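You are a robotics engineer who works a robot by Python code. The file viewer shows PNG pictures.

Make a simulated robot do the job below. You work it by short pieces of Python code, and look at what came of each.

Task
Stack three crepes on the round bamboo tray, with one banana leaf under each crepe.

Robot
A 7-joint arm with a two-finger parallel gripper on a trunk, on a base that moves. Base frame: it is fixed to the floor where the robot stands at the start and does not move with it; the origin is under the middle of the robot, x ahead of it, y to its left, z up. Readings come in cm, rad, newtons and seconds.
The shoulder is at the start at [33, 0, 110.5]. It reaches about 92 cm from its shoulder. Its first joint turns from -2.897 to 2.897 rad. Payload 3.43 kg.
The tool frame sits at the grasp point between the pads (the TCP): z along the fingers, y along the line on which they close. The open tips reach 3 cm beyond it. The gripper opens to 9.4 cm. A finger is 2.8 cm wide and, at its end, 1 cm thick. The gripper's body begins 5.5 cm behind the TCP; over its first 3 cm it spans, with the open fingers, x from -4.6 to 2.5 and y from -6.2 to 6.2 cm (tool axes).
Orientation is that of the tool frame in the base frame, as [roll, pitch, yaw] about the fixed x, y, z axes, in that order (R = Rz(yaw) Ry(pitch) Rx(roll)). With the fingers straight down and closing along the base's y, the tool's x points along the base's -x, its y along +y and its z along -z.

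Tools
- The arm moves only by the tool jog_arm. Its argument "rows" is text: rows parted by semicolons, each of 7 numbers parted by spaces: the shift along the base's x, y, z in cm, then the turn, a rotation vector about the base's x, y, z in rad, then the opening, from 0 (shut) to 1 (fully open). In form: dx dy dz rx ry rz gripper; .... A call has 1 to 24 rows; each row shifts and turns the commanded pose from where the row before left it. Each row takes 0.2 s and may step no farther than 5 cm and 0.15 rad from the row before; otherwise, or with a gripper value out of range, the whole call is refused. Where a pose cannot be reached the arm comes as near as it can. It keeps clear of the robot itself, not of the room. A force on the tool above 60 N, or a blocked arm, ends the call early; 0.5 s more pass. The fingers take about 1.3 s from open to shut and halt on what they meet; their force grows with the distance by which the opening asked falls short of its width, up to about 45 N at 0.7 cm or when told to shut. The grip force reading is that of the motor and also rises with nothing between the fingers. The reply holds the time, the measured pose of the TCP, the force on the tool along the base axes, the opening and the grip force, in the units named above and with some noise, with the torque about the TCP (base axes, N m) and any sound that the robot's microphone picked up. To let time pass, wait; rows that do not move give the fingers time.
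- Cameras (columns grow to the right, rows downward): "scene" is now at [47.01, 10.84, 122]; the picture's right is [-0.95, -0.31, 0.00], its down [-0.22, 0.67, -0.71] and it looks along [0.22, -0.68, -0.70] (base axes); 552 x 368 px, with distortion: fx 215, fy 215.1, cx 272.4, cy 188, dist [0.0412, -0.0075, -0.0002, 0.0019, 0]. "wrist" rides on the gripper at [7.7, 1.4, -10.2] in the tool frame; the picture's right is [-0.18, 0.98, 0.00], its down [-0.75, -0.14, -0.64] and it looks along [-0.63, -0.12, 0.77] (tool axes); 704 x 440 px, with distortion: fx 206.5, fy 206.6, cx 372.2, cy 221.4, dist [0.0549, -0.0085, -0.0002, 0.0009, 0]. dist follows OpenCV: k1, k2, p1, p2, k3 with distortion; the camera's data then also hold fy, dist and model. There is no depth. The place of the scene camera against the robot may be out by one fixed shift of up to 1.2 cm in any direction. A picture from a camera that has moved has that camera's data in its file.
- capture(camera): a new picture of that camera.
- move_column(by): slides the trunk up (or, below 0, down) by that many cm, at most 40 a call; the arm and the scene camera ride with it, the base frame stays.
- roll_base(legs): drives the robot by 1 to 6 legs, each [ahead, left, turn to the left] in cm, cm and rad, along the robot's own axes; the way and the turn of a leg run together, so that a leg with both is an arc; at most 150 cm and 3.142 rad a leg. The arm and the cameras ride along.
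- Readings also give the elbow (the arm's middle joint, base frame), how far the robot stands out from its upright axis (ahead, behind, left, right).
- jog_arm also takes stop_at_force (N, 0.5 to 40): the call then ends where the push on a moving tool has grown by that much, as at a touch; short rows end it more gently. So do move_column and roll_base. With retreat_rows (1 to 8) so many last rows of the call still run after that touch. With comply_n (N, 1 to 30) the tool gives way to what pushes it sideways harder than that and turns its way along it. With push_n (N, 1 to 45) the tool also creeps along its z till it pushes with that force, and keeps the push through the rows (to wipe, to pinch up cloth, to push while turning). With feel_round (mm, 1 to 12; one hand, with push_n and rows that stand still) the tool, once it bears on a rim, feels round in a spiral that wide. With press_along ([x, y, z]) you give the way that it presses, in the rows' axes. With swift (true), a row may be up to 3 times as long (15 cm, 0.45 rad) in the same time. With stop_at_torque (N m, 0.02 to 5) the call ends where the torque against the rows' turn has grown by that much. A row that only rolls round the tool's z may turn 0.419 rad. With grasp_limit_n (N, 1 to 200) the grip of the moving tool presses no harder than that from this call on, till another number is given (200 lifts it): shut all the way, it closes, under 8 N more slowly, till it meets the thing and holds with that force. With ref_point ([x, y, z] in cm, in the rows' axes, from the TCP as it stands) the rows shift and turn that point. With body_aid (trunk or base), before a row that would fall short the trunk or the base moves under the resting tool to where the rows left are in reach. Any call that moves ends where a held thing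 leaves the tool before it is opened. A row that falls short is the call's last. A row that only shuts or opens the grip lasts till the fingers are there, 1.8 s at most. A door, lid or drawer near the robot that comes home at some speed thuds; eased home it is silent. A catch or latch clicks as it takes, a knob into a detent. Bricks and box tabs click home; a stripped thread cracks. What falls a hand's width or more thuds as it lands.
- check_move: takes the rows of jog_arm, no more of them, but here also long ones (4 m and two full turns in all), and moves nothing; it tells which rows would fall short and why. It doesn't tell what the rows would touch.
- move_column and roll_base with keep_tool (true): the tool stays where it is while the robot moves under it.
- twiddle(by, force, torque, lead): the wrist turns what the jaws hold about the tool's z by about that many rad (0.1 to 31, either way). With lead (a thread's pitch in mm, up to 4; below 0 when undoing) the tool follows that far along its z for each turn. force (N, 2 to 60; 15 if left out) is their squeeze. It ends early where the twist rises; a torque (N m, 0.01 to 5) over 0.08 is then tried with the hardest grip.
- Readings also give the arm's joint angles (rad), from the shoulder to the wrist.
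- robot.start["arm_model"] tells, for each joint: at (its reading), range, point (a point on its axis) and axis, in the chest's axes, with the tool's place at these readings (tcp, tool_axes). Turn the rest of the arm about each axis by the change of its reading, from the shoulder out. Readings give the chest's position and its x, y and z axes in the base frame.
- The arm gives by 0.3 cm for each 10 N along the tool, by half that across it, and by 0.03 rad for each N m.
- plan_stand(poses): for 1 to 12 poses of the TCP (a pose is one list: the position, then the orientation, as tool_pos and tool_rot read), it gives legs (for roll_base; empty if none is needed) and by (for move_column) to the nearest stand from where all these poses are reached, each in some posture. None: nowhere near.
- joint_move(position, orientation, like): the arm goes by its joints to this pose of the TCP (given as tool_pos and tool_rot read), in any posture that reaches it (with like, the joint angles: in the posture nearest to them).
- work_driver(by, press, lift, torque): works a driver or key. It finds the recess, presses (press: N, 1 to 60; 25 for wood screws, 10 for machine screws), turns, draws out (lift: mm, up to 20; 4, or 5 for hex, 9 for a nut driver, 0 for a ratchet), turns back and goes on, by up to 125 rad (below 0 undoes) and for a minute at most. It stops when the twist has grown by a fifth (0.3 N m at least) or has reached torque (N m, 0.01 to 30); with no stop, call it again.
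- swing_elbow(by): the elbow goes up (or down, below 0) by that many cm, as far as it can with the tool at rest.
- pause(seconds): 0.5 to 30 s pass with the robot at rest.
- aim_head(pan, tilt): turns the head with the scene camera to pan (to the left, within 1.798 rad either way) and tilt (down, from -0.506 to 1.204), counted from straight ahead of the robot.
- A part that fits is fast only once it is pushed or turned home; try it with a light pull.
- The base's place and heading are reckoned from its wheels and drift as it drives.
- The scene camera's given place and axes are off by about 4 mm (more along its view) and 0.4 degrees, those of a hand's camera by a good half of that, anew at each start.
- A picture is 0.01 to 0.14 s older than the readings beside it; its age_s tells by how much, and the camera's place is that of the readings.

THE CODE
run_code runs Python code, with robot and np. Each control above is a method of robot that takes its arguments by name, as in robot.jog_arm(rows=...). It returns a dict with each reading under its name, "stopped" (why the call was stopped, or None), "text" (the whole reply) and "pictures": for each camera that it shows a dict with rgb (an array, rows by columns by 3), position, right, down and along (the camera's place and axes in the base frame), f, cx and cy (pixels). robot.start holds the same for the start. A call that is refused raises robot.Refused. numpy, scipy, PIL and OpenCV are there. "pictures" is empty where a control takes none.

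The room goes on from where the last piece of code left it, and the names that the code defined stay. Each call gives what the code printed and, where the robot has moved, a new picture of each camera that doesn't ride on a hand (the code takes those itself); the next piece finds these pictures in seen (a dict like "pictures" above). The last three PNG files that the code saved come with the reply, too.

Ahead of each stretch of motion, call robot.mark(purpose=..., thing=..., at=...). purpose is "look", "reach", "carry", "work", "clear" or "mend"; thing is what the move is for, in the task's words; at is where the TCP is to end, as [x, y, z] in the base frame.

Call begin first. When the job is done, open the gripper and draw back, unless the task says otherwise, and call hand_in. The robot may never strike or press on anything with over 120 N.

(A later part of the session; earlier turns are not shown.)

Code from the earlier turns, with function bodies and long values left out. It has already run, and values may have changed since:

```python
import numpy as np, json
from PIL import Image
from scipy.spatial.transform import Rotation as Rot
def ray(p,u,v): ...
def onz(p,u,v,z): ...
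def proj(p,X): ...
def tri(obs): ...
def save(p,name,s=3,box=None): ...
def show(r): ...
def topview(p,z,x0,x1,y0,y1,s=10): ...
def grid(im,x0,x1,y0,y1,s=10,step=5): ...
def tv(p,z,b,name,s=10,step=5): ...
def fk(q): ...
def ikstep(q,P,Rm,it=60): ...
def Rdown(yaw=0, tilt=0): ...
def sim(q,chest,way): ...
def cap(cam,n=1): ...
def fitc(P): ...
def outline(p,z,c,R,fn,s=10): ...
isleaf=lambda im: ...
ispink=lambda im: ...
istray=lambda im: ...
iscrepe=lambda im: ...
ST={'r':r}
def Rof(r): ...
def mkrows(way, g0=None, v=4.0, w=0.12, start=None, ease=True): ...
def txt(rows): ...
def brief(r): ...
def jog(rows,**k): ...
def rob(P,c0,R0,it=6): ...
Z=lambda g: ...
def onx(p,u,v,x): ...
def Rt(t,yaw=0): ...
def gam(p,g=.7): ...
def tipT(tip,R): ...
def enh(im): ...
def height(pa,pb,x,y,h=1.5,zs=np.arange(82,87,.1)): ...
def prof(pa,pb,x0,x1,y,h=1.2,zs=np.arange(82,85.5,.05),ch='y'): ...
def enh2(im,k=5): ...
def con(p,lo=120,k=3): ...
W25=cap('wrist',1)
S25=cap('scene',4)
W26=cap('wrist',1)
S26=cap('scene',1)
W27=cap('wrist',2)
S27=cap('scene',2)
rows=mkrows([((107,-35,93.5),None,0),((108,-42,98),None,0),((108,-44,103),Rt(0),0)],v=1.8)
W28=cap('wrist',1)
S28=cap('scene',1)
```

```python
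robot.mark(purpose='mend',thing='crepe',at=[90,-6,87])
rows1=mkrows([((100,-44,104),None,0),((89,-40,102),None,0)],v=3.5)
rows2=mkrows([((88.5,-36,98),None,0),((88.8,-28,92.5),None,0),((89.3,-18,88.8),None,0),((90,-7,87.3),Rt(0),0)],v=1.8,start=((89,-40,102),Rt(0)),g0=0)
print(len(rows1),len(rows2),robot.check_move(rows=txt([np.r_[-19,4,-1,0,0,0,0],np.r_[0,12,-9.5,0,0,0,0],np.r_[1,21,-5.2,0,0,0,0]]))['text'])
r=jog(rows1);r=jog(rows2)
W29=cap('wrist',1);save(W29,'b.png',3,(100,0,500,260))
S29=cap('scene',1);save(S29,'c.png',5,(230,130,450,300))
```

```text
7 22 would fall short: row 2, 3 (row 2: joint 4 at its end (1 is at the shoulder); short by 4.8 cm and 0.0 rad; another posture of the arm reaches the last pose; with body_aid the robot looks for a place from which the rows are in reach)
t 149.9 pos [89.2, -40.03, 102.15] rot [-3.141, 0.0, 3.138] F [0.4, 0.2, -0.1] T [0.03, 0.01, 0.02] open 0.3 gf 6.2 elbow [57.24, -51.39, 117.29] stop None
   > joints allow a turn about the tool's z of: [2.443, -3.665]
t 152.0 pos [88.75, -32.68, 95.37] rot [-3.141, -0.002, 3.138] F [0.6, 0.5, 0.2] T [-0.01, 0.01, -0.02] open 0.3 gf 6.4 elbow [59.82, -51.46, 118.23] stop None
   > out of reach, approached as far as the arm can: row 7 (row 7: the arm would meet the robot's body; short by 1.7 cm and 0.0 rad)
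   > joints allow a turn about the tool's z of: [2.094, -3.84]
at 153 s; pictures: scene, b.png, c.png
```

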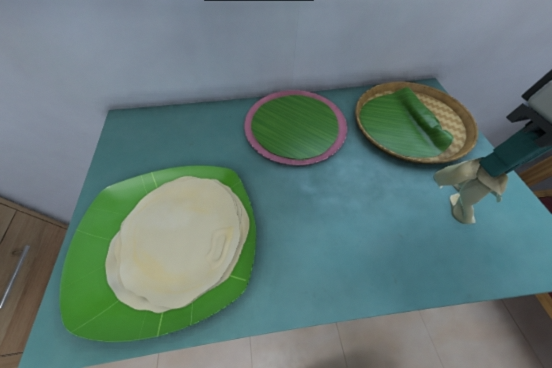

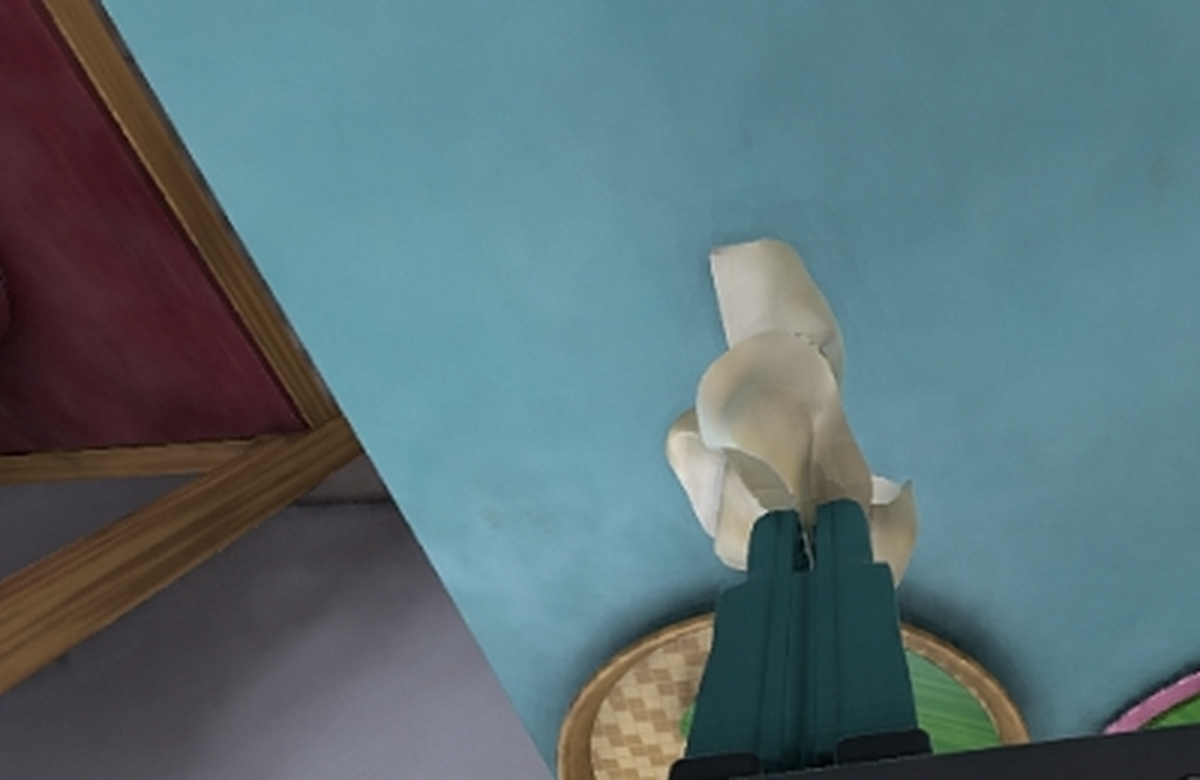

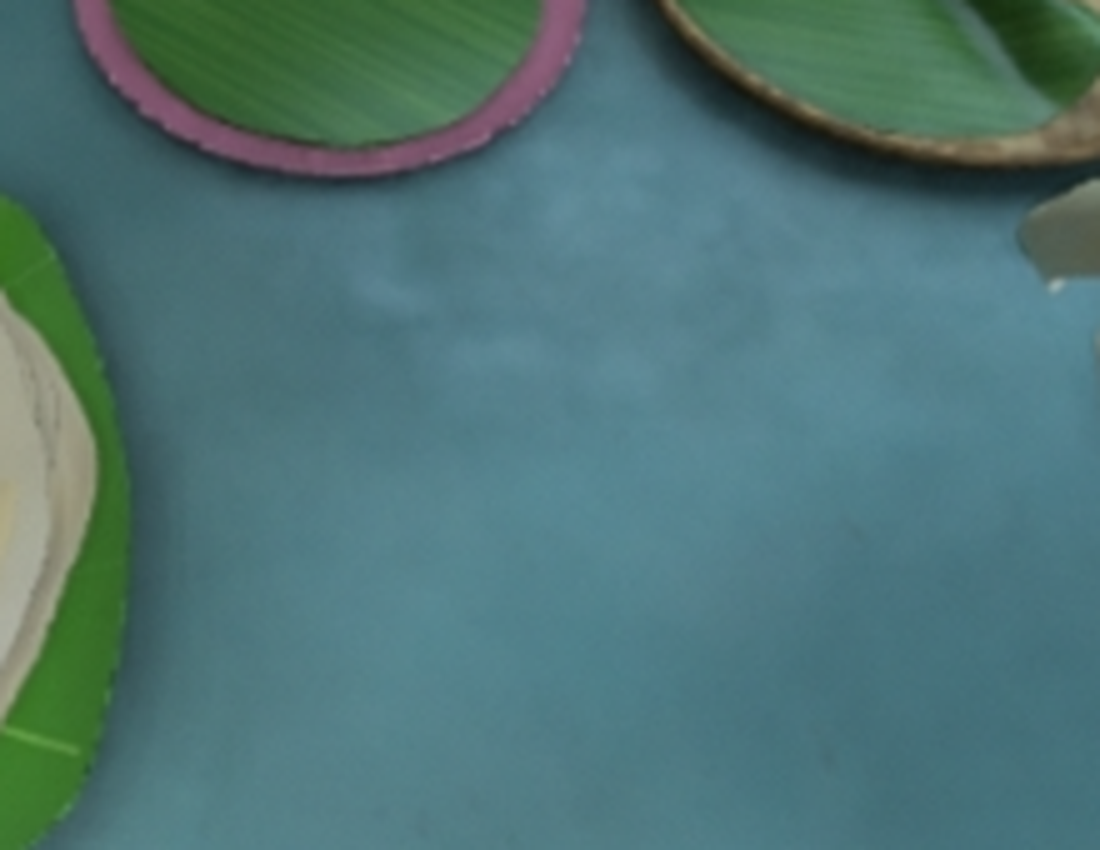

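```python
q=np.array(ST['r']['joint angles']);print(q,ST['r']['chest position'])
qq=q.copy();qq[3]=2.565;print('min wrist dist',np.linalg.norm(fk(qq)[2][5]));qq[3]=.3;print('max',np.linalg.norm(fk(qq)[2][5]))
for z in (110,122,130):
    print(z)
    sim(q,np.array([60.6,-14.9,z]),[([89,-28,92.5],Rdown()),([90,-7,87],Rdown()),([80,-12,86],Rdown()),([100,-12,86],Rdown()),([119,-38,86],Rdown()),([108,-45,104],Rdown()),([94,22,86],Rdown())])
print(robot.plan_stand(poses=[[80,-12,86,3.14,0,3.14],[119,-38,86,3.14,0,3.14],[94,22,86,3.14,0,3.14],[88,-25,86,3.14,0,3.14]])['text'])
```

```text
[ 1.689  1.765 -1.442  2.56   1.785 -1.48   0.88 ] [60.56, -14.89, 110.58]
min wrist dist 33.680560928840144
max 71.62485331169918
110
[ 89. -28.  92.] [ 1.51  2.16 -1.72  2.57  1.83 -1.01  0.93] elbow [ 66. -46. 130.] err 0.041
[90. -7. 87.] [ 0.67  2.16 -2.03  2.57  1.6  -0.84  1.73] elbow [ 87. -32. 129.] err 0.074
[ 80. -12.  86.] [ 0.71  2.16 -2.15  2.57  1.6  -0.78  1.62] elbow [ 87. -33. 129.] err 0.257
[100. -12.  86.] [ 0.74  2.16 -2.11  2.37  1.68 -0.8   1.42] elbow [ 86. -34. 129.] err 0.000
[119. -38.  86.] [ 0.85  1.86 -2.09  1.39  1.99 -1.14  0.37] elbow [ 87. -40. 119.] err 0.000
[108. -45. 104.] [ 1.24  2.16 -1.81  1.62  2.17 -1.34  0.24] elbow [ 74. -43. 130.] err 0.000
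[94. 22. 86.] [-0.07  1.93 -1.97  2.    1.76 -1.07  1.96] elbow [ 96.  -9. 122.] err 0.000
122
[ 89. -28.  92.] [ 1.64  0.96 -1.7   2.57  1.12 -2.01  0.87] elbow [ 62. -45. 100.] err 0.029
[90. -7. 87.] [ 1.07  0.82 -1.9   2.53  0.87 -2.01  1.43] elbow [ 76. -36.  96.] err 0.024
[ 80. -12.  86.] [ 1.64  0.66 -2.41  2.57  0.47 -2.01  1.09] elbow [ 62. -35.  91.] err 0.119
[100. -12.  86.] [ 1.03  0.77 -1.63  2.24  0.87 -1.99  1.08] elbow [ 77. -35.  95.] err 0.000
[119. -38.  86.] [ 0.89  1.13 -1.37  1.27  1.09 -1.62  0.32] elbow [ 85. -39. 107.] err 0.000
[108. -45. 104.] [ 1.23  1.26 -1.19  1.74  1.31 -1.99  0.39] elbow [ 76. -47. 112.] err 0.000
[94. 22. 86.] [ 0.02  0.94 -1.49  1.88  0.98 -1.82  1.76] elbow [ 91. -12. 100.] err 0.000
130
[ 89. -28.  92.] [ 1.74  0.9  -1.98  2.46  0.85 -1.87  0.75] elbow [ 59. -43. 106.] err 0.020
[90. -7. 87.] [ 1.29  0.58 -2.11  2.34  0.53 -1.96  1.13] elbow [ 69. -32.  98.] err 0.000
[ 80. -12.  86.] [ 1.49  0.92 -2.57  2.57  0.45 -1.71  1.34] elbow [ 65. -42. 105.] err 0.003
[100. -12.  86.] [ 1.07  0.84 -1.88  2.1   0.8  -1.71  1.09] elbow [ 77. -37. 105.] err 0.000
[119. -38.  86.] [ 0.85  1.13 -1.56  1.11  1.17 -1.38  0.29] elbow [ 85. -38. 114.] err 0.000
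[108. -45. 104.] [ 1.29  1.29 -1.45  1.73  1.31 -1.73  0.4 ] elbow [ 74. -48. 120.] err 0.000
[94. 22. 86.] [ 0.03  0.86 -1.59  1.75  0.86 -1.67  1.69] elbow [ 89. -12. 106.] err 0.000
legs: [[0.0, -7.5, 0.0]]
by: 0.0
at 153 s; pictures: scene
```

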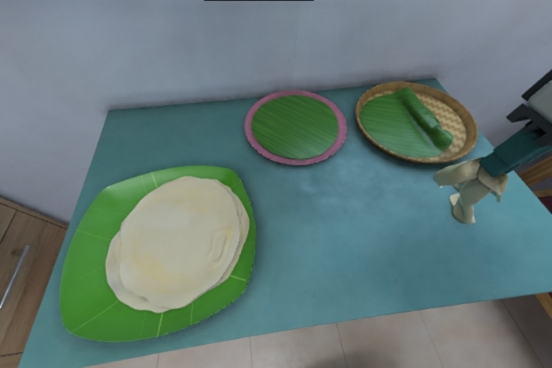

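```python
r=robot.move_column(by=20,keep_tool=True);ST['r']=r;brief(r);print(r['joint angles'],r['chest position'])
def ok(rows):
    t=robot.check_move(rows=txt(rows[:24]))['text']
    if not t.startswith('every row is in reach'): print(t);return False
    return True
rows=mkrows([((89,-27,92),None,0),((89.5,-18,88.8),None,0),((90,-7,87.3),Rt(0),0)],v=1.8)
if ok(rows): r=jog(rows)
W29=cap('wrist',1);save(W29,'b.png',3,(100,0,500,260))
```

```text
t 154.1 pos [88.76, -32.68, 95.37] rot [-3.141, -0.002, 3.138] F [0.3, -0.6, -0.7] T [0.02, -0.02, 0.03] open 0.3 gf 6.5 elbow [60.58, -48.28, 128.48] stop None
   > out of reach, approached as far as the arm can: row 1
[1.686, 2.058, -1.595, 2.56, 1.836, -1.157, 0.819] [60.6, -14.88, 111.06]
would fall short: row 1, 2, 3, 4, 5, 6, 7, 8, 9, 10, 11, 12, 13, 14, 15, 16, 17 (row 1: joint 4 at its end (1 is at the shoulder); short by 0.9 cm and 0.0 rad; another posture of the arm reaches the last pose; with body_aid the robot looks for a place from which the rows are in reach)
at 155 s; pictures: scene, b.png
```

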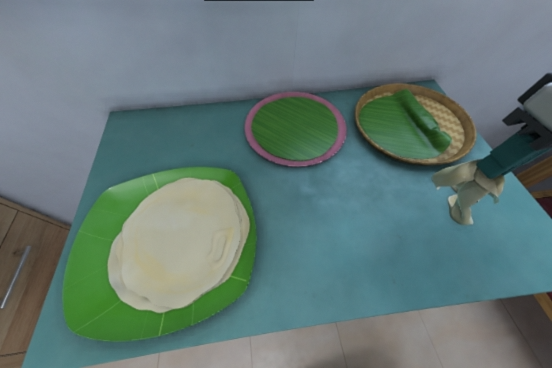

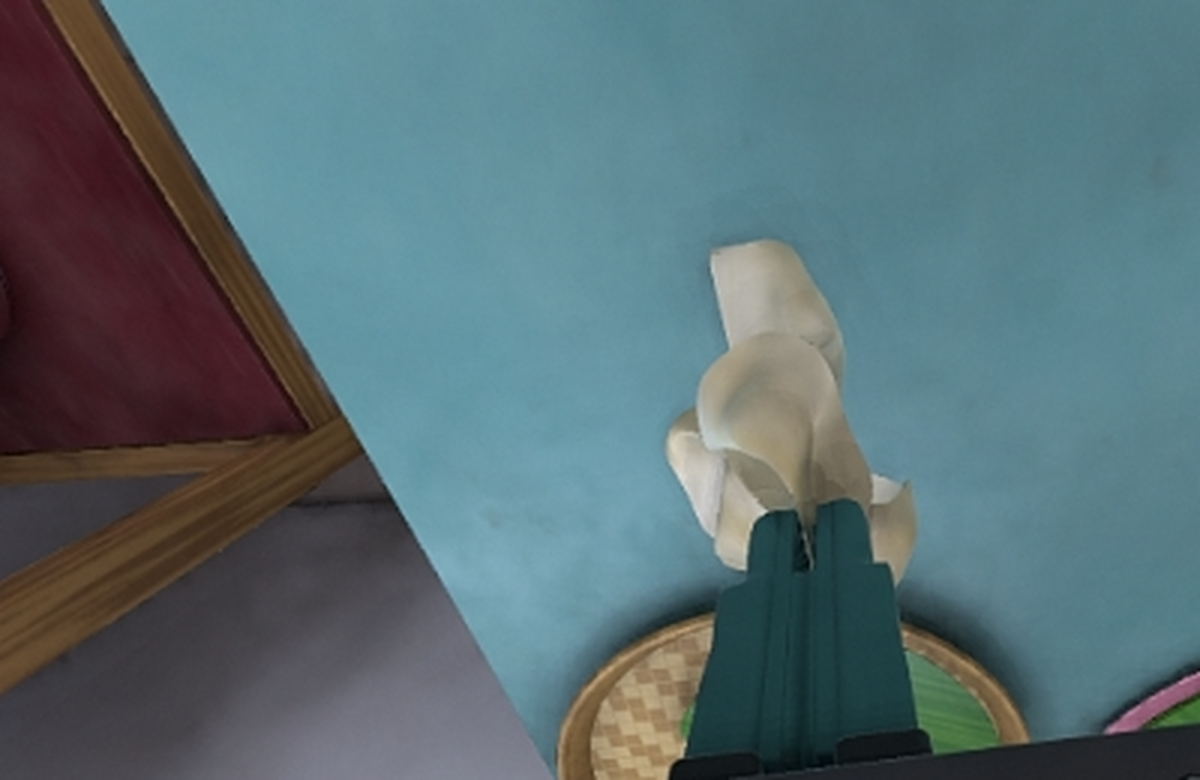

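```python
rows=mkrows([((92.8,-28.5,93),Rt(0),0)],v=1.8)
if ok(rows):
    r=jog(rows)
    r=robot.move_column(by=20,keep_tool=True);ST['r']=r;brief(r);print(r['joint angles'],r['chest position'])
    rows=mkrows([((91.5,-18,88.8),None,0),((90,-7,87.3),Rt(0),0)],v=1.8)
    if ok(rows): r=jog(rows)
W29=cap('wrist',1);save(W29,'b.png',3,(100,0,500,260))
```

```text
t 156.1 pos [92.72, -28.65, 93.2] rot [-3.141, -0.002, 3.138] F [-0.1, -0.7, -0.6] T [0.02, -0.01, 0.02] open 0.3 gf 6.8 elbow [66.8, -50.21, 120.88] stop None
   > joints allow a turn about the tool's z of: [1.92, -4.014]
t 159.8 pos [92.73, -28.6, 93.16] rot [-3.141, -0.002, 3.138] F [-0.1, 0.6, 0.6] T [-0.01, 0.01, 0.02] open 0.3 gf 7.0 elbow [69.78, -50.67, 126.29] stop None
[1.408, 1.501, -2.155, 2.377, 1.082, -1.234, 1.08] [60.5, -14.94, 130.86]
t 163.3 pos [90.0, -6.98, 87.23] rot [3.141, -0.001, -3.14] F [0.6, 0.7, 0.3] T [0.01, -0.01, -0.01] open 0.3 gf 6.4 elbow [81.1, -39.82, 112.71] stop None
   > joints allow a turn about the tool's z of: [1.92, -5.061]
at 163 s; pictures: scene, b.png
```

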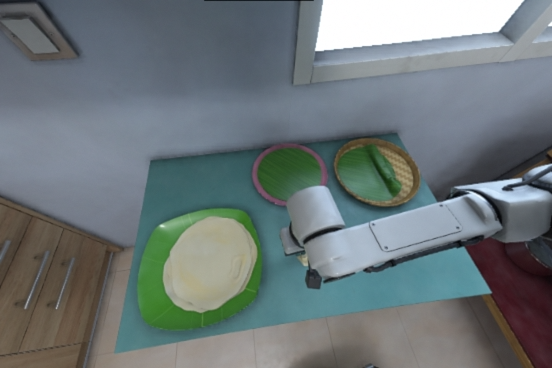

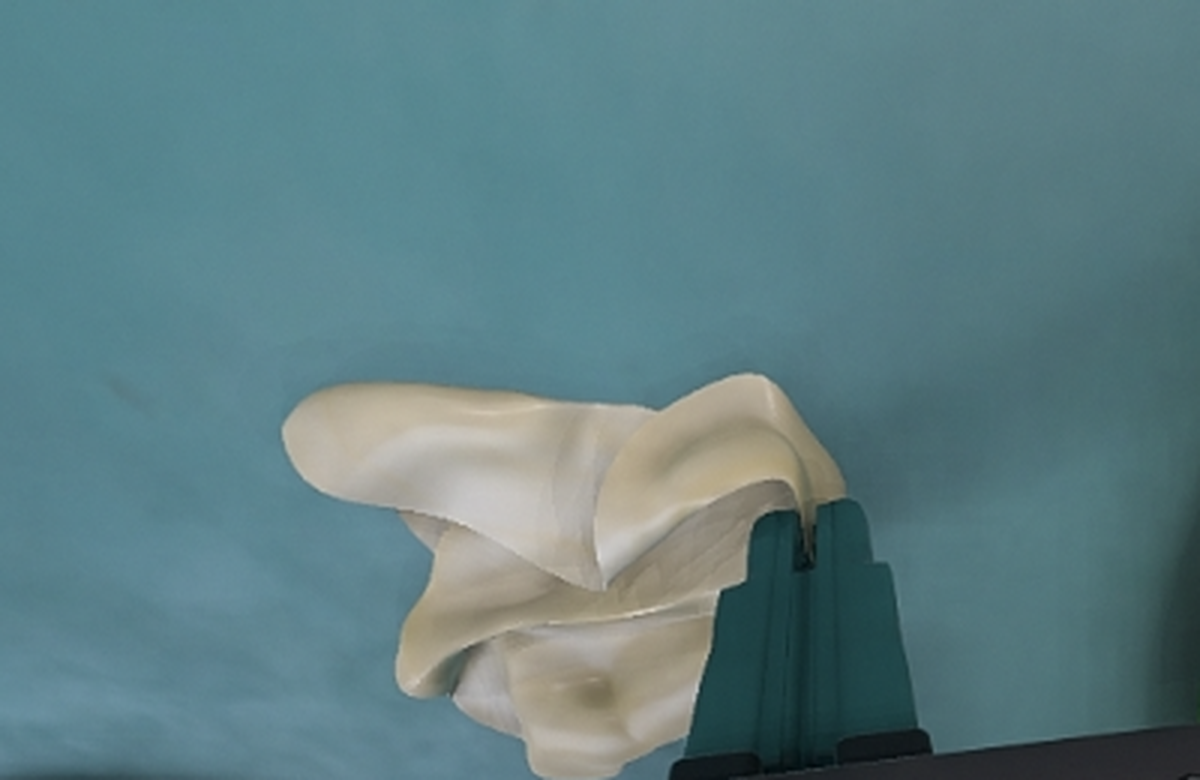

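```python
r=jog(mkrows([((90,-6.5,86.4),Rt(0),0)],v=1))
r=jog([Z(.3)]*2,grasp_limit_n=200)
W30a=cap('wrist',1)
robot.mark(purpose='mend',thing='crepe',at=[91,-13,95])
r=jog(mkrows([((90,-6.8,90),Rt(0),.4),((91.5,-13,95),Rt(0),.9)],v=2.5))
W30=cap('wrist',3);save(W30,'b.png',5,(260,20,520,250))
def con2(p,k=2.0,lo=70): return dict(p,rgb=np.clip((p['rgb'].astype(float)-lo)*k,0,255).astype('u1'))
b=(80,102,-26,0)
Image.fromarray(grid(topview(con2(W30,1.8,60),83.5,*b,40),*b,40,1)).save('a.png')
```

```text
t 164.2 pos [89.97, -6.48, 86.47] rot [-3.14, 0.0, -3.14] F [-0.6, -0.9, 0.9] T [0.02, -0.03, 0.01] open 0.3 gf 6.4 elbow [81.54, -39.13, 112.36] stop None
   > joints allow a turn about the tool's z of: [2.094, -5.061]
t 165.4 pos [89.96, -6.46, 86.49] rot [-3.141, 0.003, -3.14] F [0.2, -0.7, 0.7] T [-0.01, -0.01, 0.0] open 2.78 gf 0.2 elbow [81.54, -39.13, 112.36] stop None
   > mean force: [-0.05, -0.08, 0.08]
   > joints allow a turn about the tool's z of: [2.094, -5.061]
t 167.0 pos [91.33, -13.15, 95.08] rot [3.139, 0.002, -3.14] F [-0.3, 0.0, 1.1] T [-0.03, 0.02, 0.0] open 8.5 gf 0.1 elbow [78.56, -44.99, 119.09] stop None
   > joints allow a turn about the tool's z of: [1.745, -4.887]
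at 167 s; pictures: scene, b.png, a.png
```

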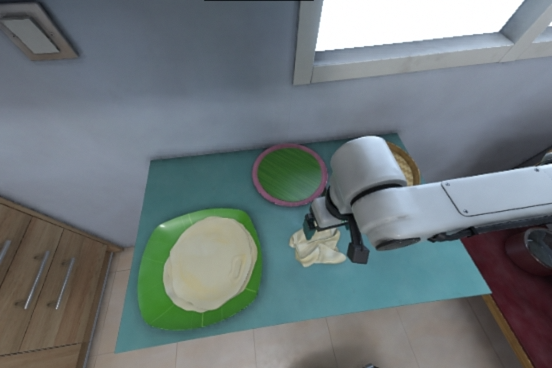

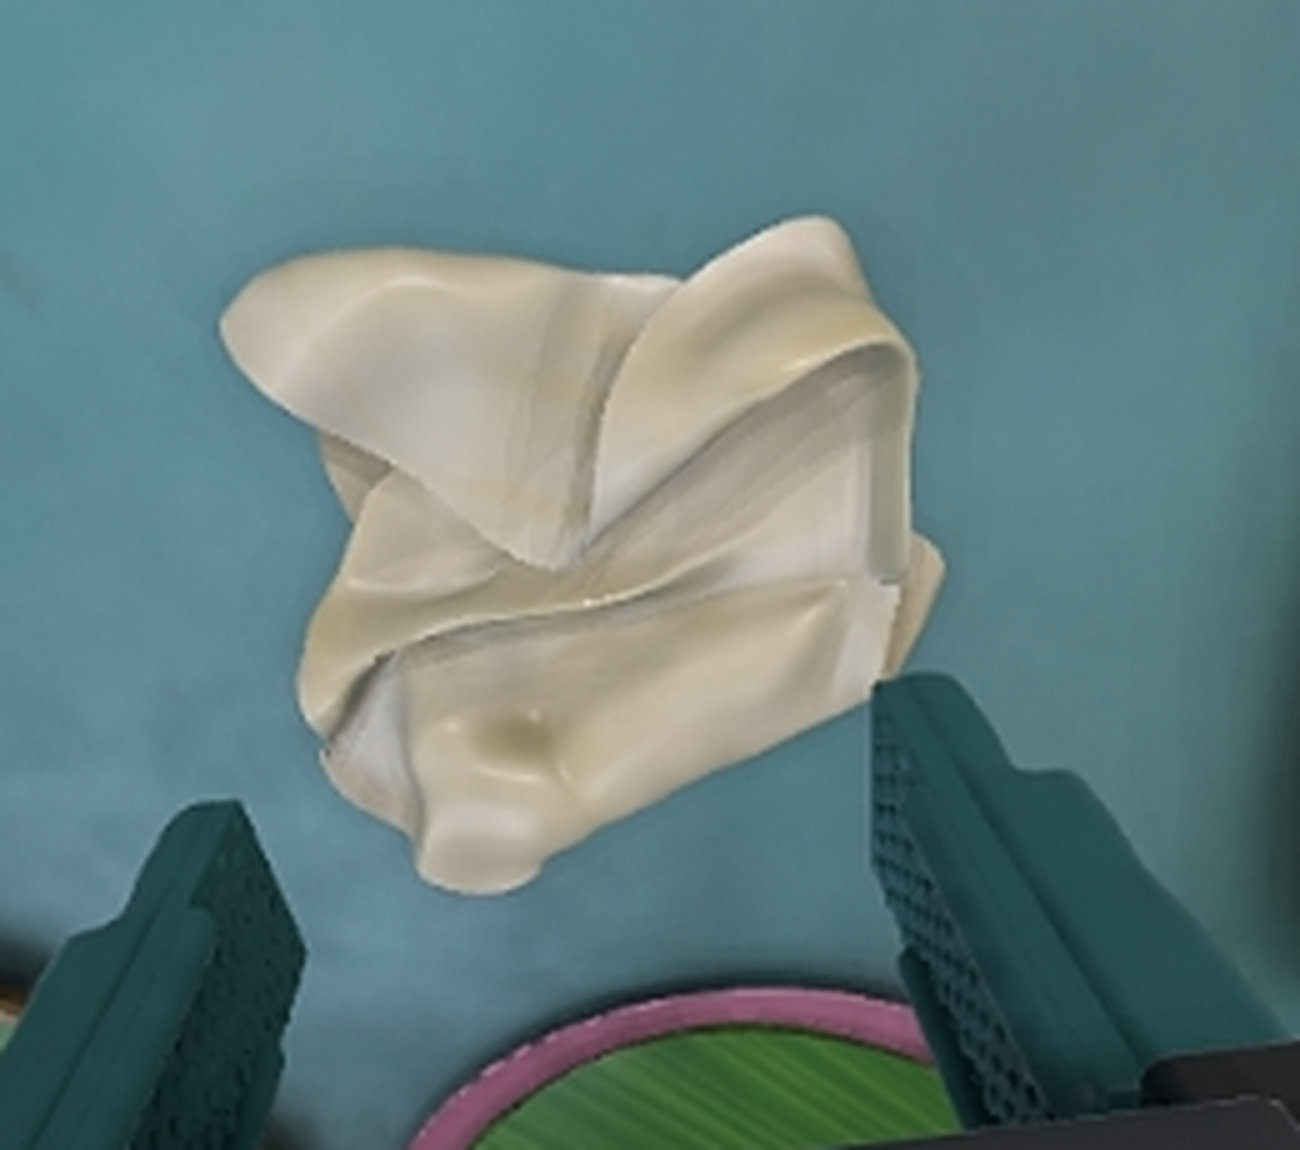

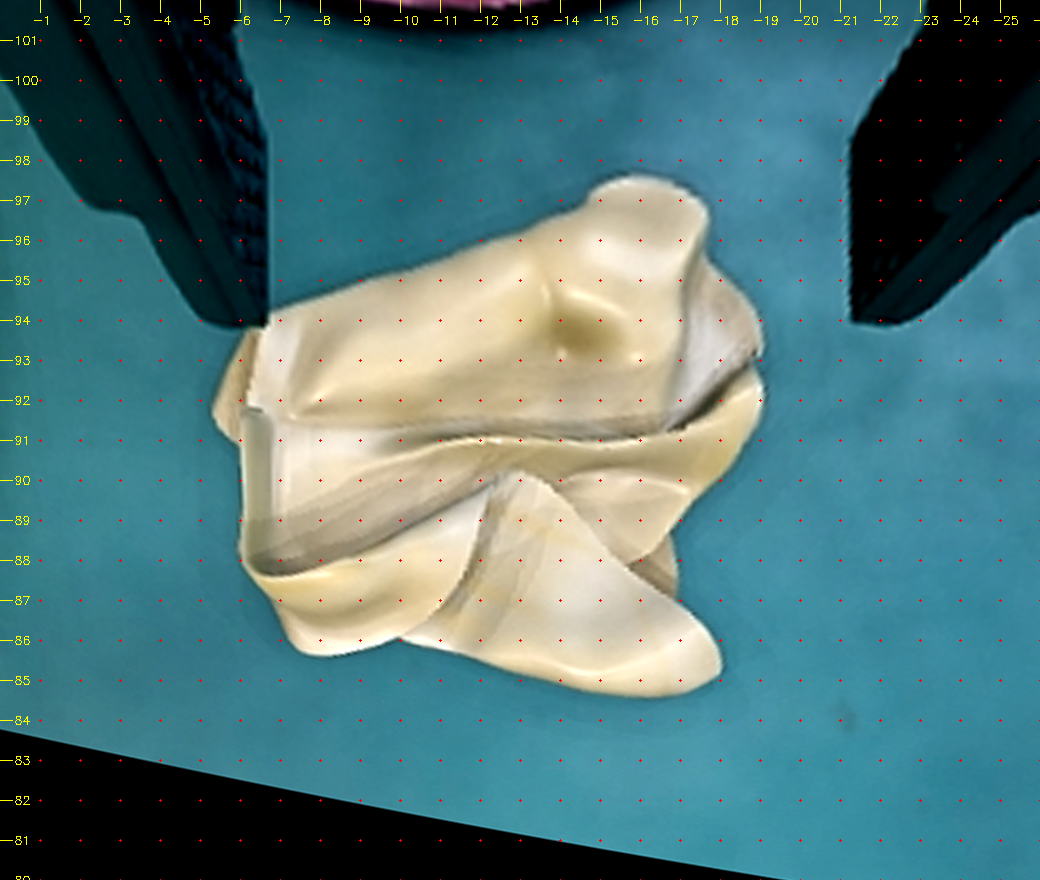

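```python
def curyaw():
    R=Rof(ST['r']);return np.arctan2(-R[0,1],R[1,1])
def yawfor(d,pref=None):
    y=np.arctan2(-d[0],d[1]);c=curyaw() if pref is None else pref
    cs=[y+k*np.pi for k in range(-2,3) if -1.7<y+k*np.pi<3.0]
    return min(cs,key=lambda a:abs(a-c))
def Rdir(d,lift=0,pref=None):
    d=np.r_[d[0],d[1],0]/np.hypot(d[0],d[1]);ax=np.cross(d,[0,0,1])
    return Rot.from_rotvec(ax*lift).as_matrix()@Rdown(yawfor(d,pref))
def touch(g,F=2.5,n=14,dz=.1): return jog([np.r_[0,0,-dz,0,0,0,g]]*n,stop_at_force=F)
def stroke(pin,d,L=8.5,zs=82.3,F=5,lift=.02,drift=0,g0=.06,zup=4.5,pref=None,go=True):
    d=np.array(d,float);d/=np.linalg.norm(d);R=Rdir(d,lift,pref);w0=g0*9.4
    c=np.array(pin,float)+d*(w0/2+.5)
    here=np.array(ST['r']['tool_pos'])
    way=[((c[0],c[1],zs+3+zup),R,g0),((c[0],c[1],zs+3.7),R,g0)]
    if here[2]<zs+3+zup-1: way=[((here[0],here[1],zs+3+zup-.8),None,None)]+way
    rows=mkrows(way,v=2.2,w=.13)
    if not ok(rows): return None
    jog(rows);touch(g0)
    g1=min(1,g0+L/9.4);n=int(np.ceil((g1-g0)/.065));sh=d*((g1-g0)*9.4/2+drift)/n
    rows=[Z(g0)]*2+[np.r_[sh*(i>0),0,0,0,0,min(g0+(g1-g0)*(i+1)/n,g1)] for i in range(n+1)]+[Z(g1)]
    return jog(rows,push_n=F)
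def look(b,z=83,s=36,name='a.png',k=1.8,lo=60,n=2):
    W=cap('wrist',n);Image.fromarray(grid(topview(con2(W,k,lo),z,*b,s),*b,s,1 if s>=30 else 2)).save(name);return W
robot.mark(purpose='mend',thing='crepe',at=[87,-12.3,85.3])
r=stroke((93.0,-12.0),(-1,0),L=8.6,pref=1.5)
BC=(76,103,-27,1)
W31=look(BC)
```

```text
t 172.1 pos [92.47, -11.93, 85.97] rot [3.118, -0.005, -1.574] F [0.4, 0.3, -0.1] T [-0.01, 0.01, 0.0] open 0.57 gf 0.1 elbow [85.28, -41.41, 121.82] stop None
   > joints allow a turn about the tool's z of: [3.84, -3.316]
t 174.4 pos [92.41, -11.84, 85.26] rot [3.12, -0.005, -1.574] F [0.0, -0.9, 1.4] T [-0.01, -0.02, -0.01] open 0.52 gf 0.0 elbow [85.07, -41.43, 121.75] stop stopped in row 9: the force on the tool changed by as much as was asked; the commanded pose now lies on the row's line, as far along as the tool got
   > joints allow a turn about the tool's z of: [3.84, -3.316]
   > stopped in row 9: the force on the tool changed by as much as was asked; the commanded pose now lies on the row's line, as far along as the tool got
t 179.0 pos [87.93, -12.02, 85.26] rot [3.136, 0.001, -1.574] F [-0.5, -0.6, 4.2] T [-0.02, -0.21, 0.03] open 9.14 gf 0.0 elbow [82.87, -42.62, 120.24] stop None
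   > joints allow a turn about the tool's z of: [3.84, -3.316]
at 179 s; pictures: scene, a.png
```

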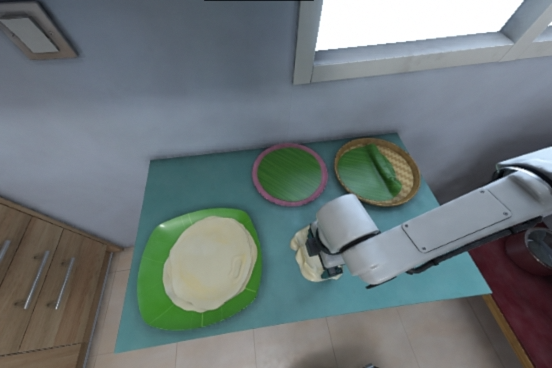

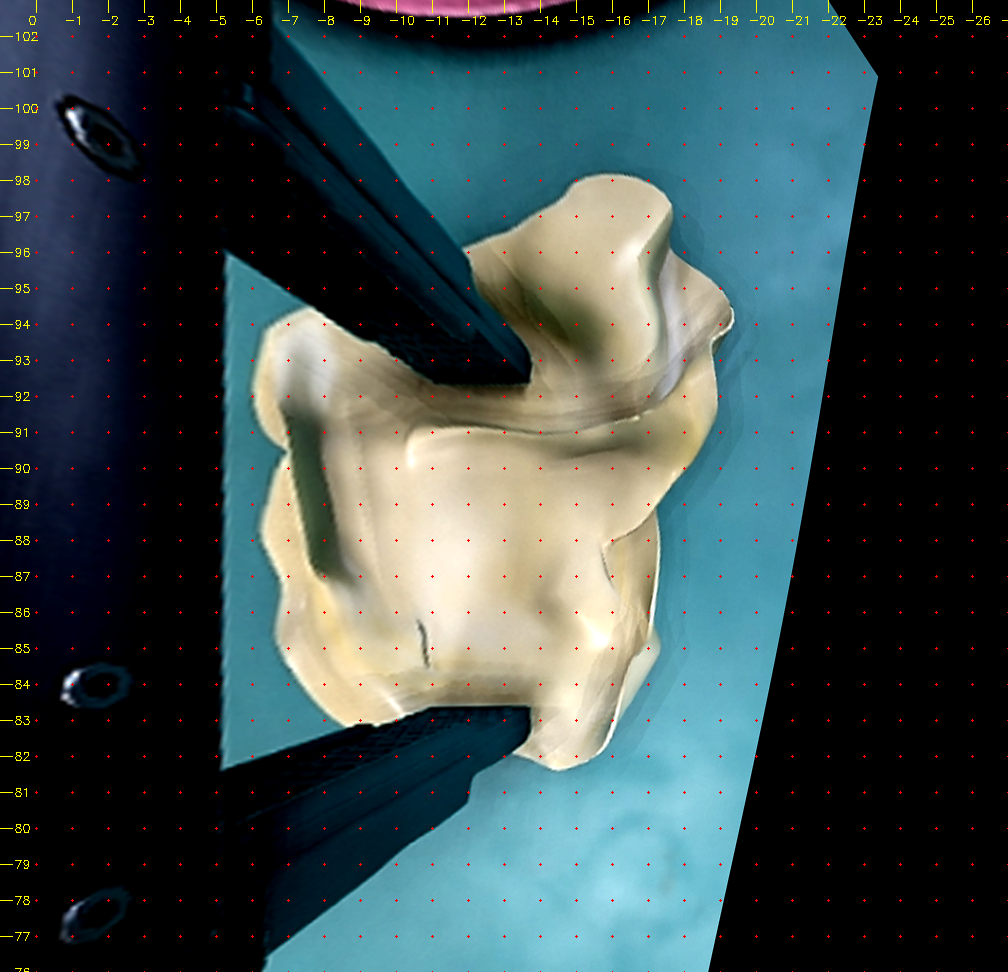

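```python
R=Rdir((-1,0),.02)
r=jog(mkrows([((87.9,-12,89),R,.95),((85.5,-11,92.5),R,.6)],v=2.2))
W32=look(BC);save(W32,'b.png',4,(200,20,560,260))
```

```text
t 181.9 pos [85.73, -10.91, 92.16] rot [3.108, 0.001, -1.568] F [0.1, 1.1, -0.4] T [0.0, -0.02, -0.03] open 5.61 gf 0.1 elbow [67.56, -37.37, 101.93] stop None
   > joints allow a turn about the tool's z of: [0.0, 0.0]
at 182 s; pictures: scene, a.png, b.png
```

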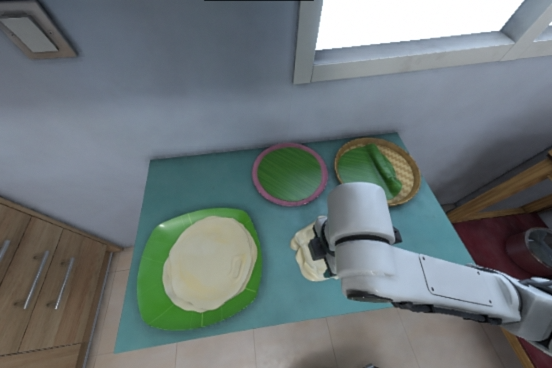

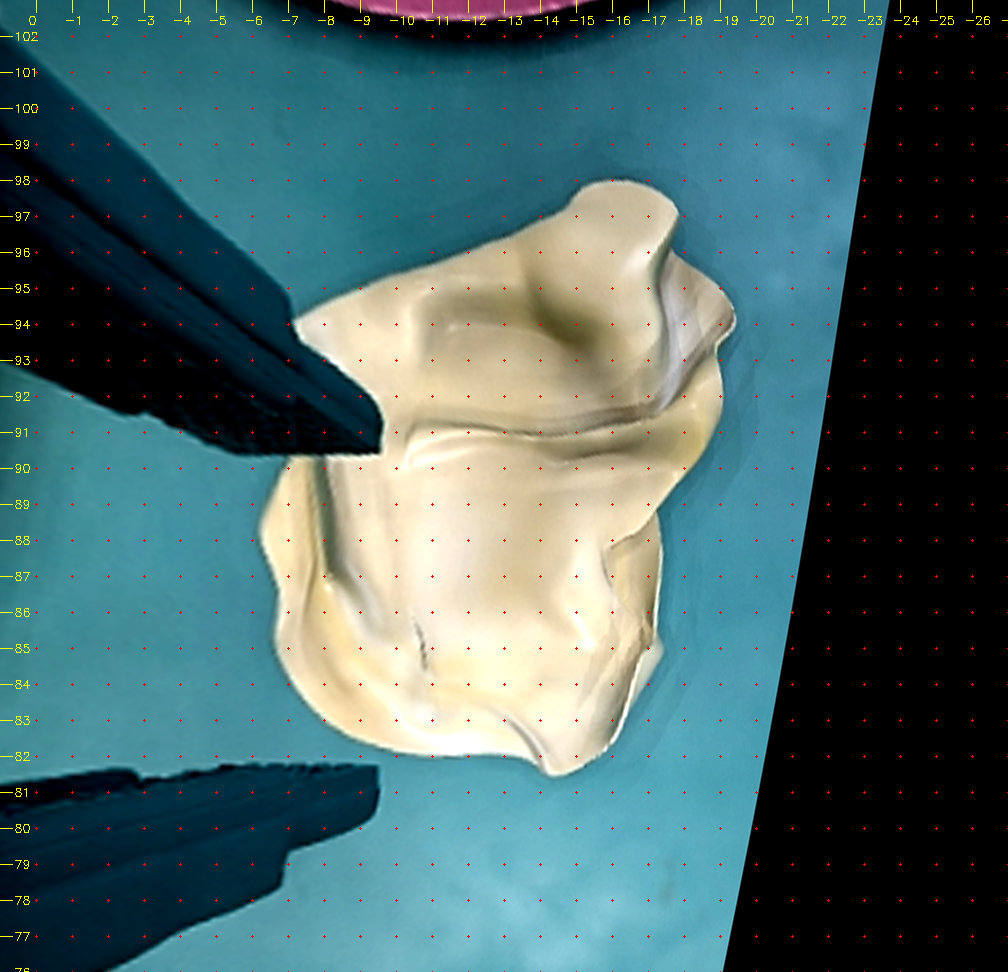

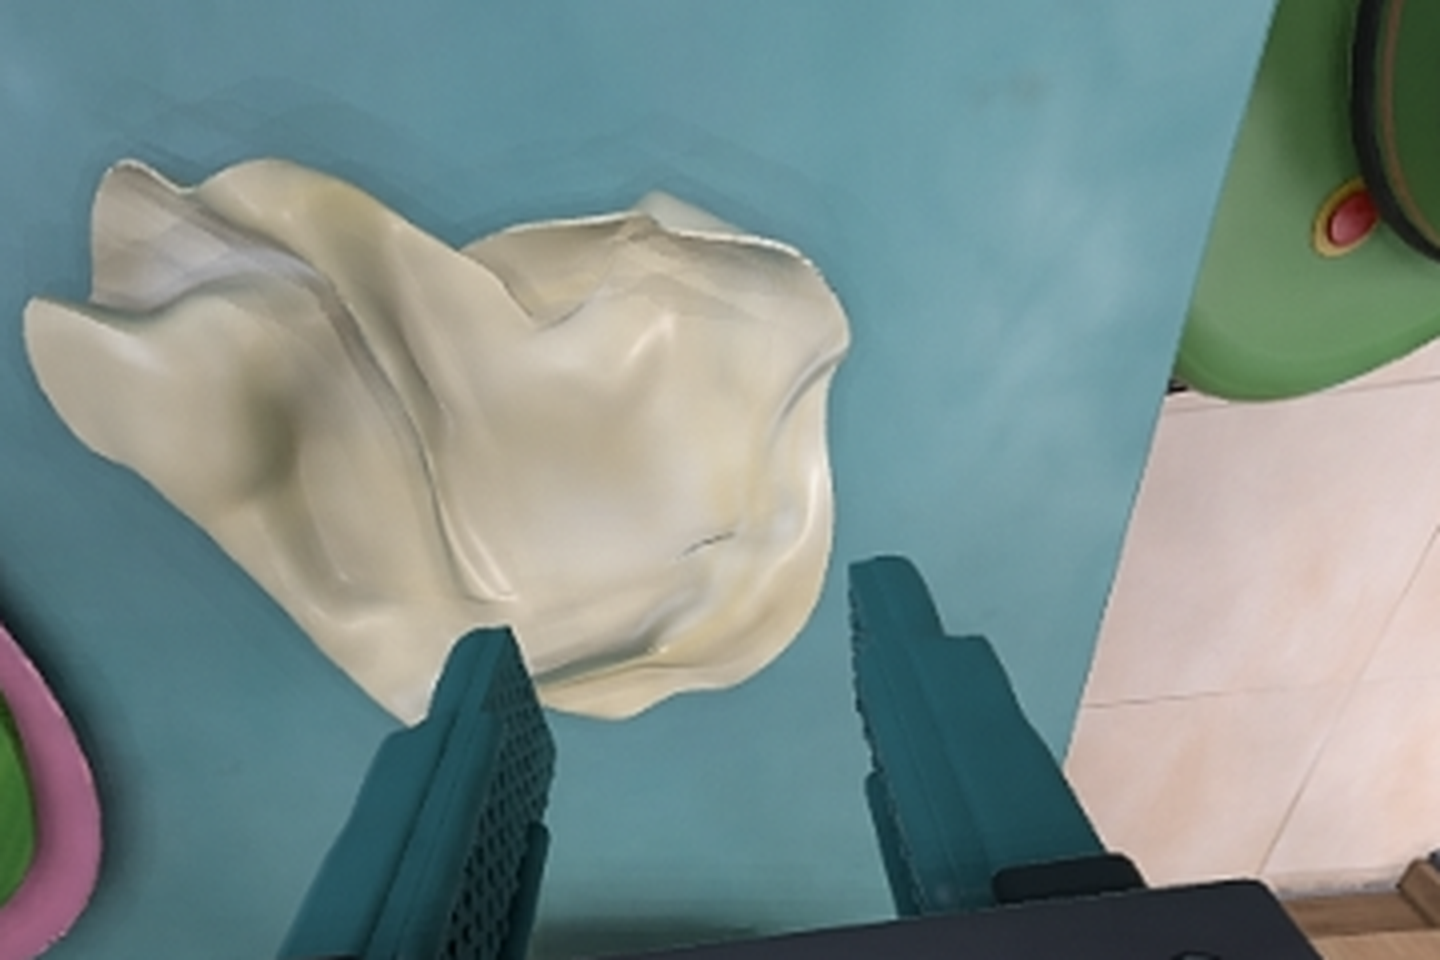

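```python
robot.mark(purpose='mend',thing='crepe',at=[83,-11.5,85.3])
r=robot.roll_base(legs=[[-7,0,0]],keep_tool=True);ST['r']=r;brief(r);print(r['joint angles'],r['chest position'])
VERB=False
def brief(r):
    print('t',r['clock'],r['tool_pos'],r['tool_rot'],'F',r['force'],'T',r['wrist_torque'][:2],'op',r['opening'],'gf',r['grip_force'],'elb z',r['elbow'][2],('STOP '+r['stopped'][:50]) if r['stopped'] else '')
    for l in r['text'].split('\n'):
        if l.startswith(('mean force','out of reach','sound','heard')) or 'thud' in l: print('   >',l)
W33=look(BC)
```

```text
t 182.3 pos [85.73, -10.9, 92.16] rot [3.108, 0.001, -1.568] F [0.4, -0.1, -0.5] T [0.03, 0.03, -0.01] open 5.61 gf 0.1 elbow [67.56, -37.37, 101.93] stop None
   > cut short: leg 1
[1.393, 0.74, -2.164, 2.564, 0.695, -2.007, -0.328] [60.47, -14.95, 130.82]
at 182 s; pictures: scene, a.png
```

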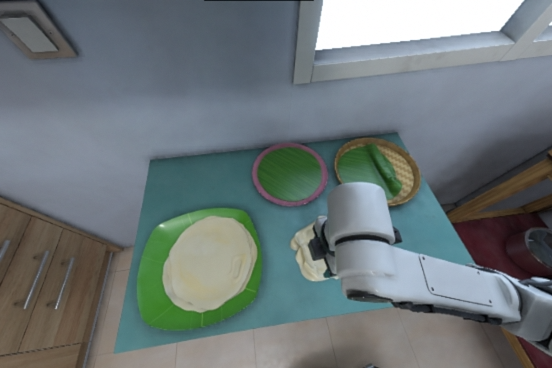

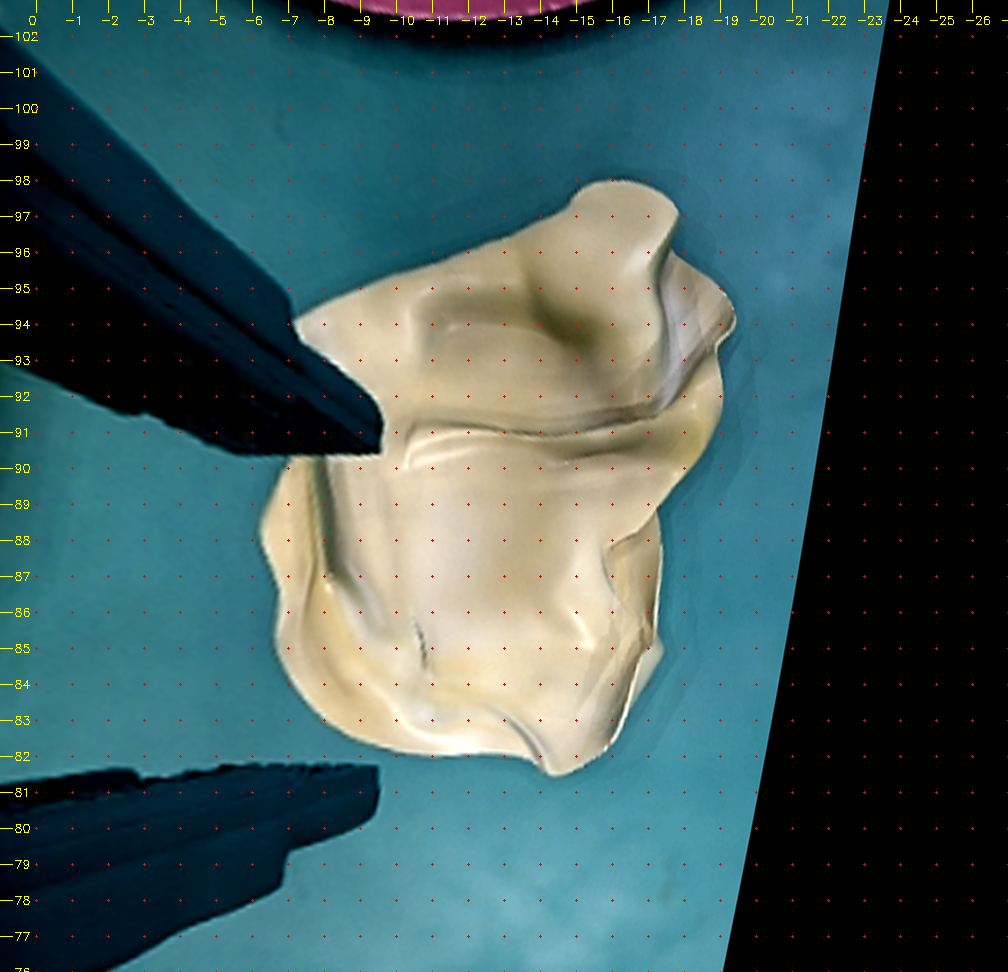

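```python
W=look(BC,83,36,'a.png')
S=cap('scene',2);save(S,'b.png',2)
save(W,'c.png',1.6)
print(ST['r']['tool_pos'],ST['r']['tool_rot'])
```

```text
[85.73, -10.9, 92.16] [3.108, 0.001, -1.568]
at 182 s; pictures: a.png, b.png, c.png
```

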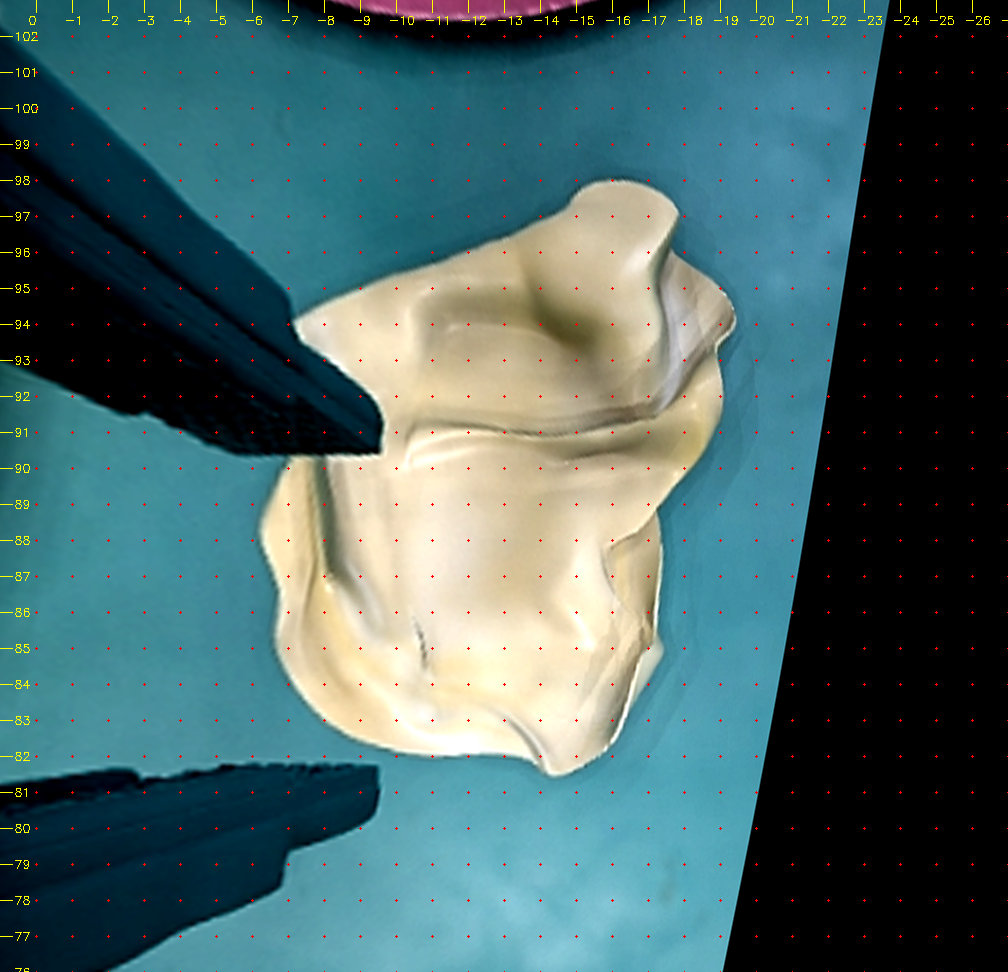

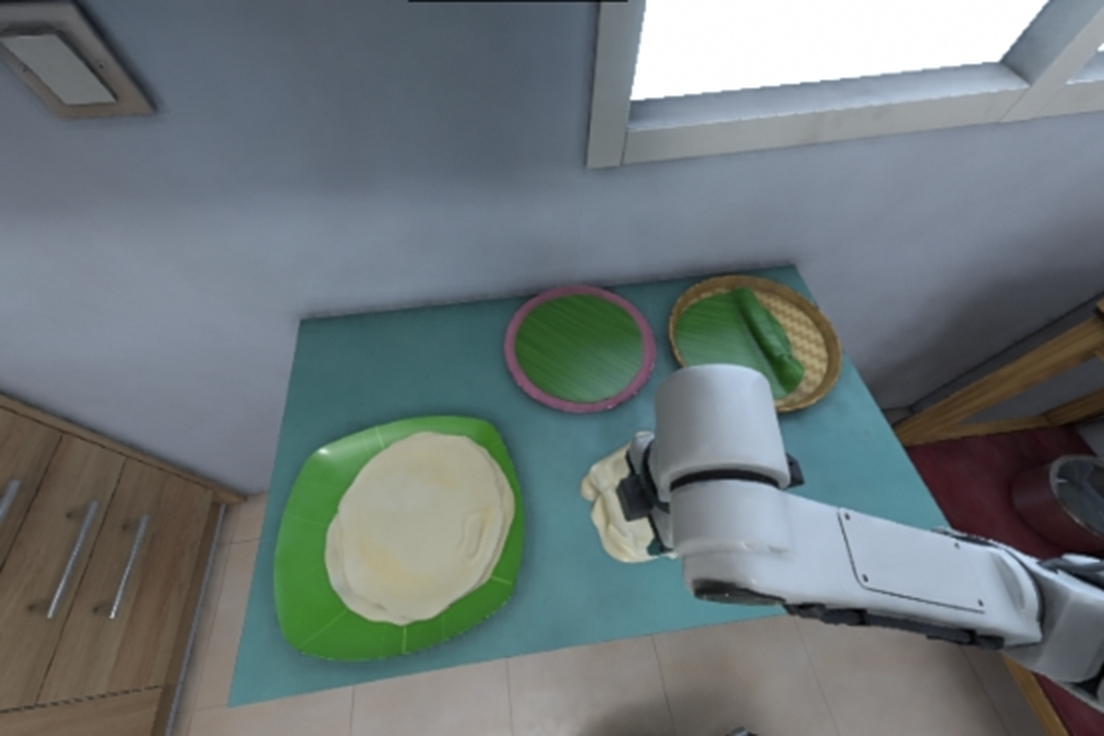

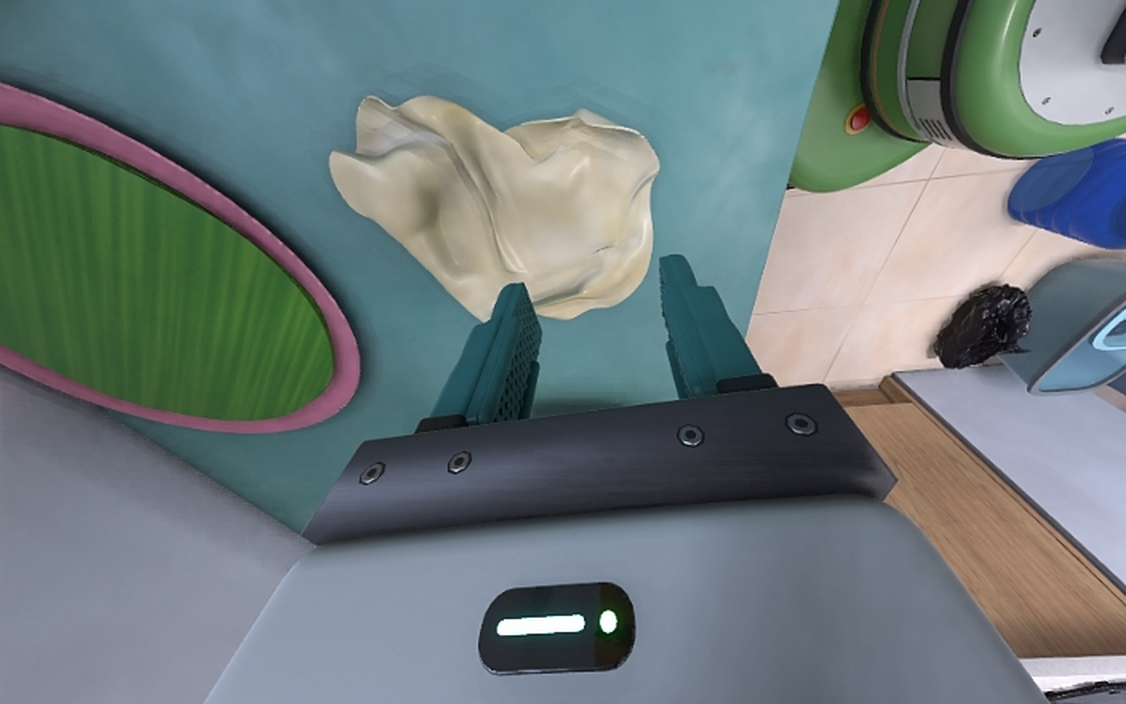

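```python
robot.mark(purpose='mend',thing='crumpled crepe',at=[87,-12,85.3])
r=robot.roll_base(legs=[[-7,0,0]]);ST['r']=r;brief(r);print(r['text'][:900])
```

```text
t 183.3 [78.72, -11.0, 92.22] [3.108, 0.001, -1.573] F [0.0, 0.8, 0.8] T [0.0, -0.01] op 5.61 gf 0.1 elb z 102.29 
clock: 183.3
tool_pos: [78.72, -11.0, 92.22]
tool_rot: [3.108, 0.001, -1.573]
force: [0.0, 0.8, 0.8]
wrist_torque: [0.0, -0.01, 0.0]
opening: 5.61
grip_force: 0.1
joint angles: [1.393, 0.74, -2.164, 2.564, 0.695, -2.007, -0.328]
elbow: [60.51, -37.46, 102.29]
trunk travel left (down, up): [-50.4, 10.6]
robot x, y, heading: [20.62, -14.91, 0.002]
stands out: [63.6, 44.9, 33.0, 32.5]
chest position: [53.48, -14.98, 130.93]
chest axes: [[1.0, -0.0009, -0.0005], [0.0009, 1.0, 0.0], [0.0005, 0.0, 1.0]]
head pan, tilt: [-0.248, 1.051]
at 183 s; pictures: scene
```

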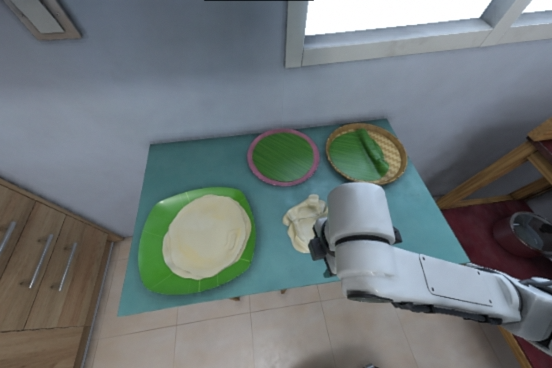

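```python
Wa=W
Wb=cap('wrist',3)
Image.fromarray(grid(topview(con2(Wb,1.8,60),83,*BC,36),*BC,36,1)).save('a.png')
save(Wb,'b.png',4,(150,30,420,230))
print(Wb['position'],Wa['position'])
```

```text
[ 77.71 -18.7  102.48] [ 84.71 -18.64 102.48]
at 183 s; pictures: a.png, b.png
```

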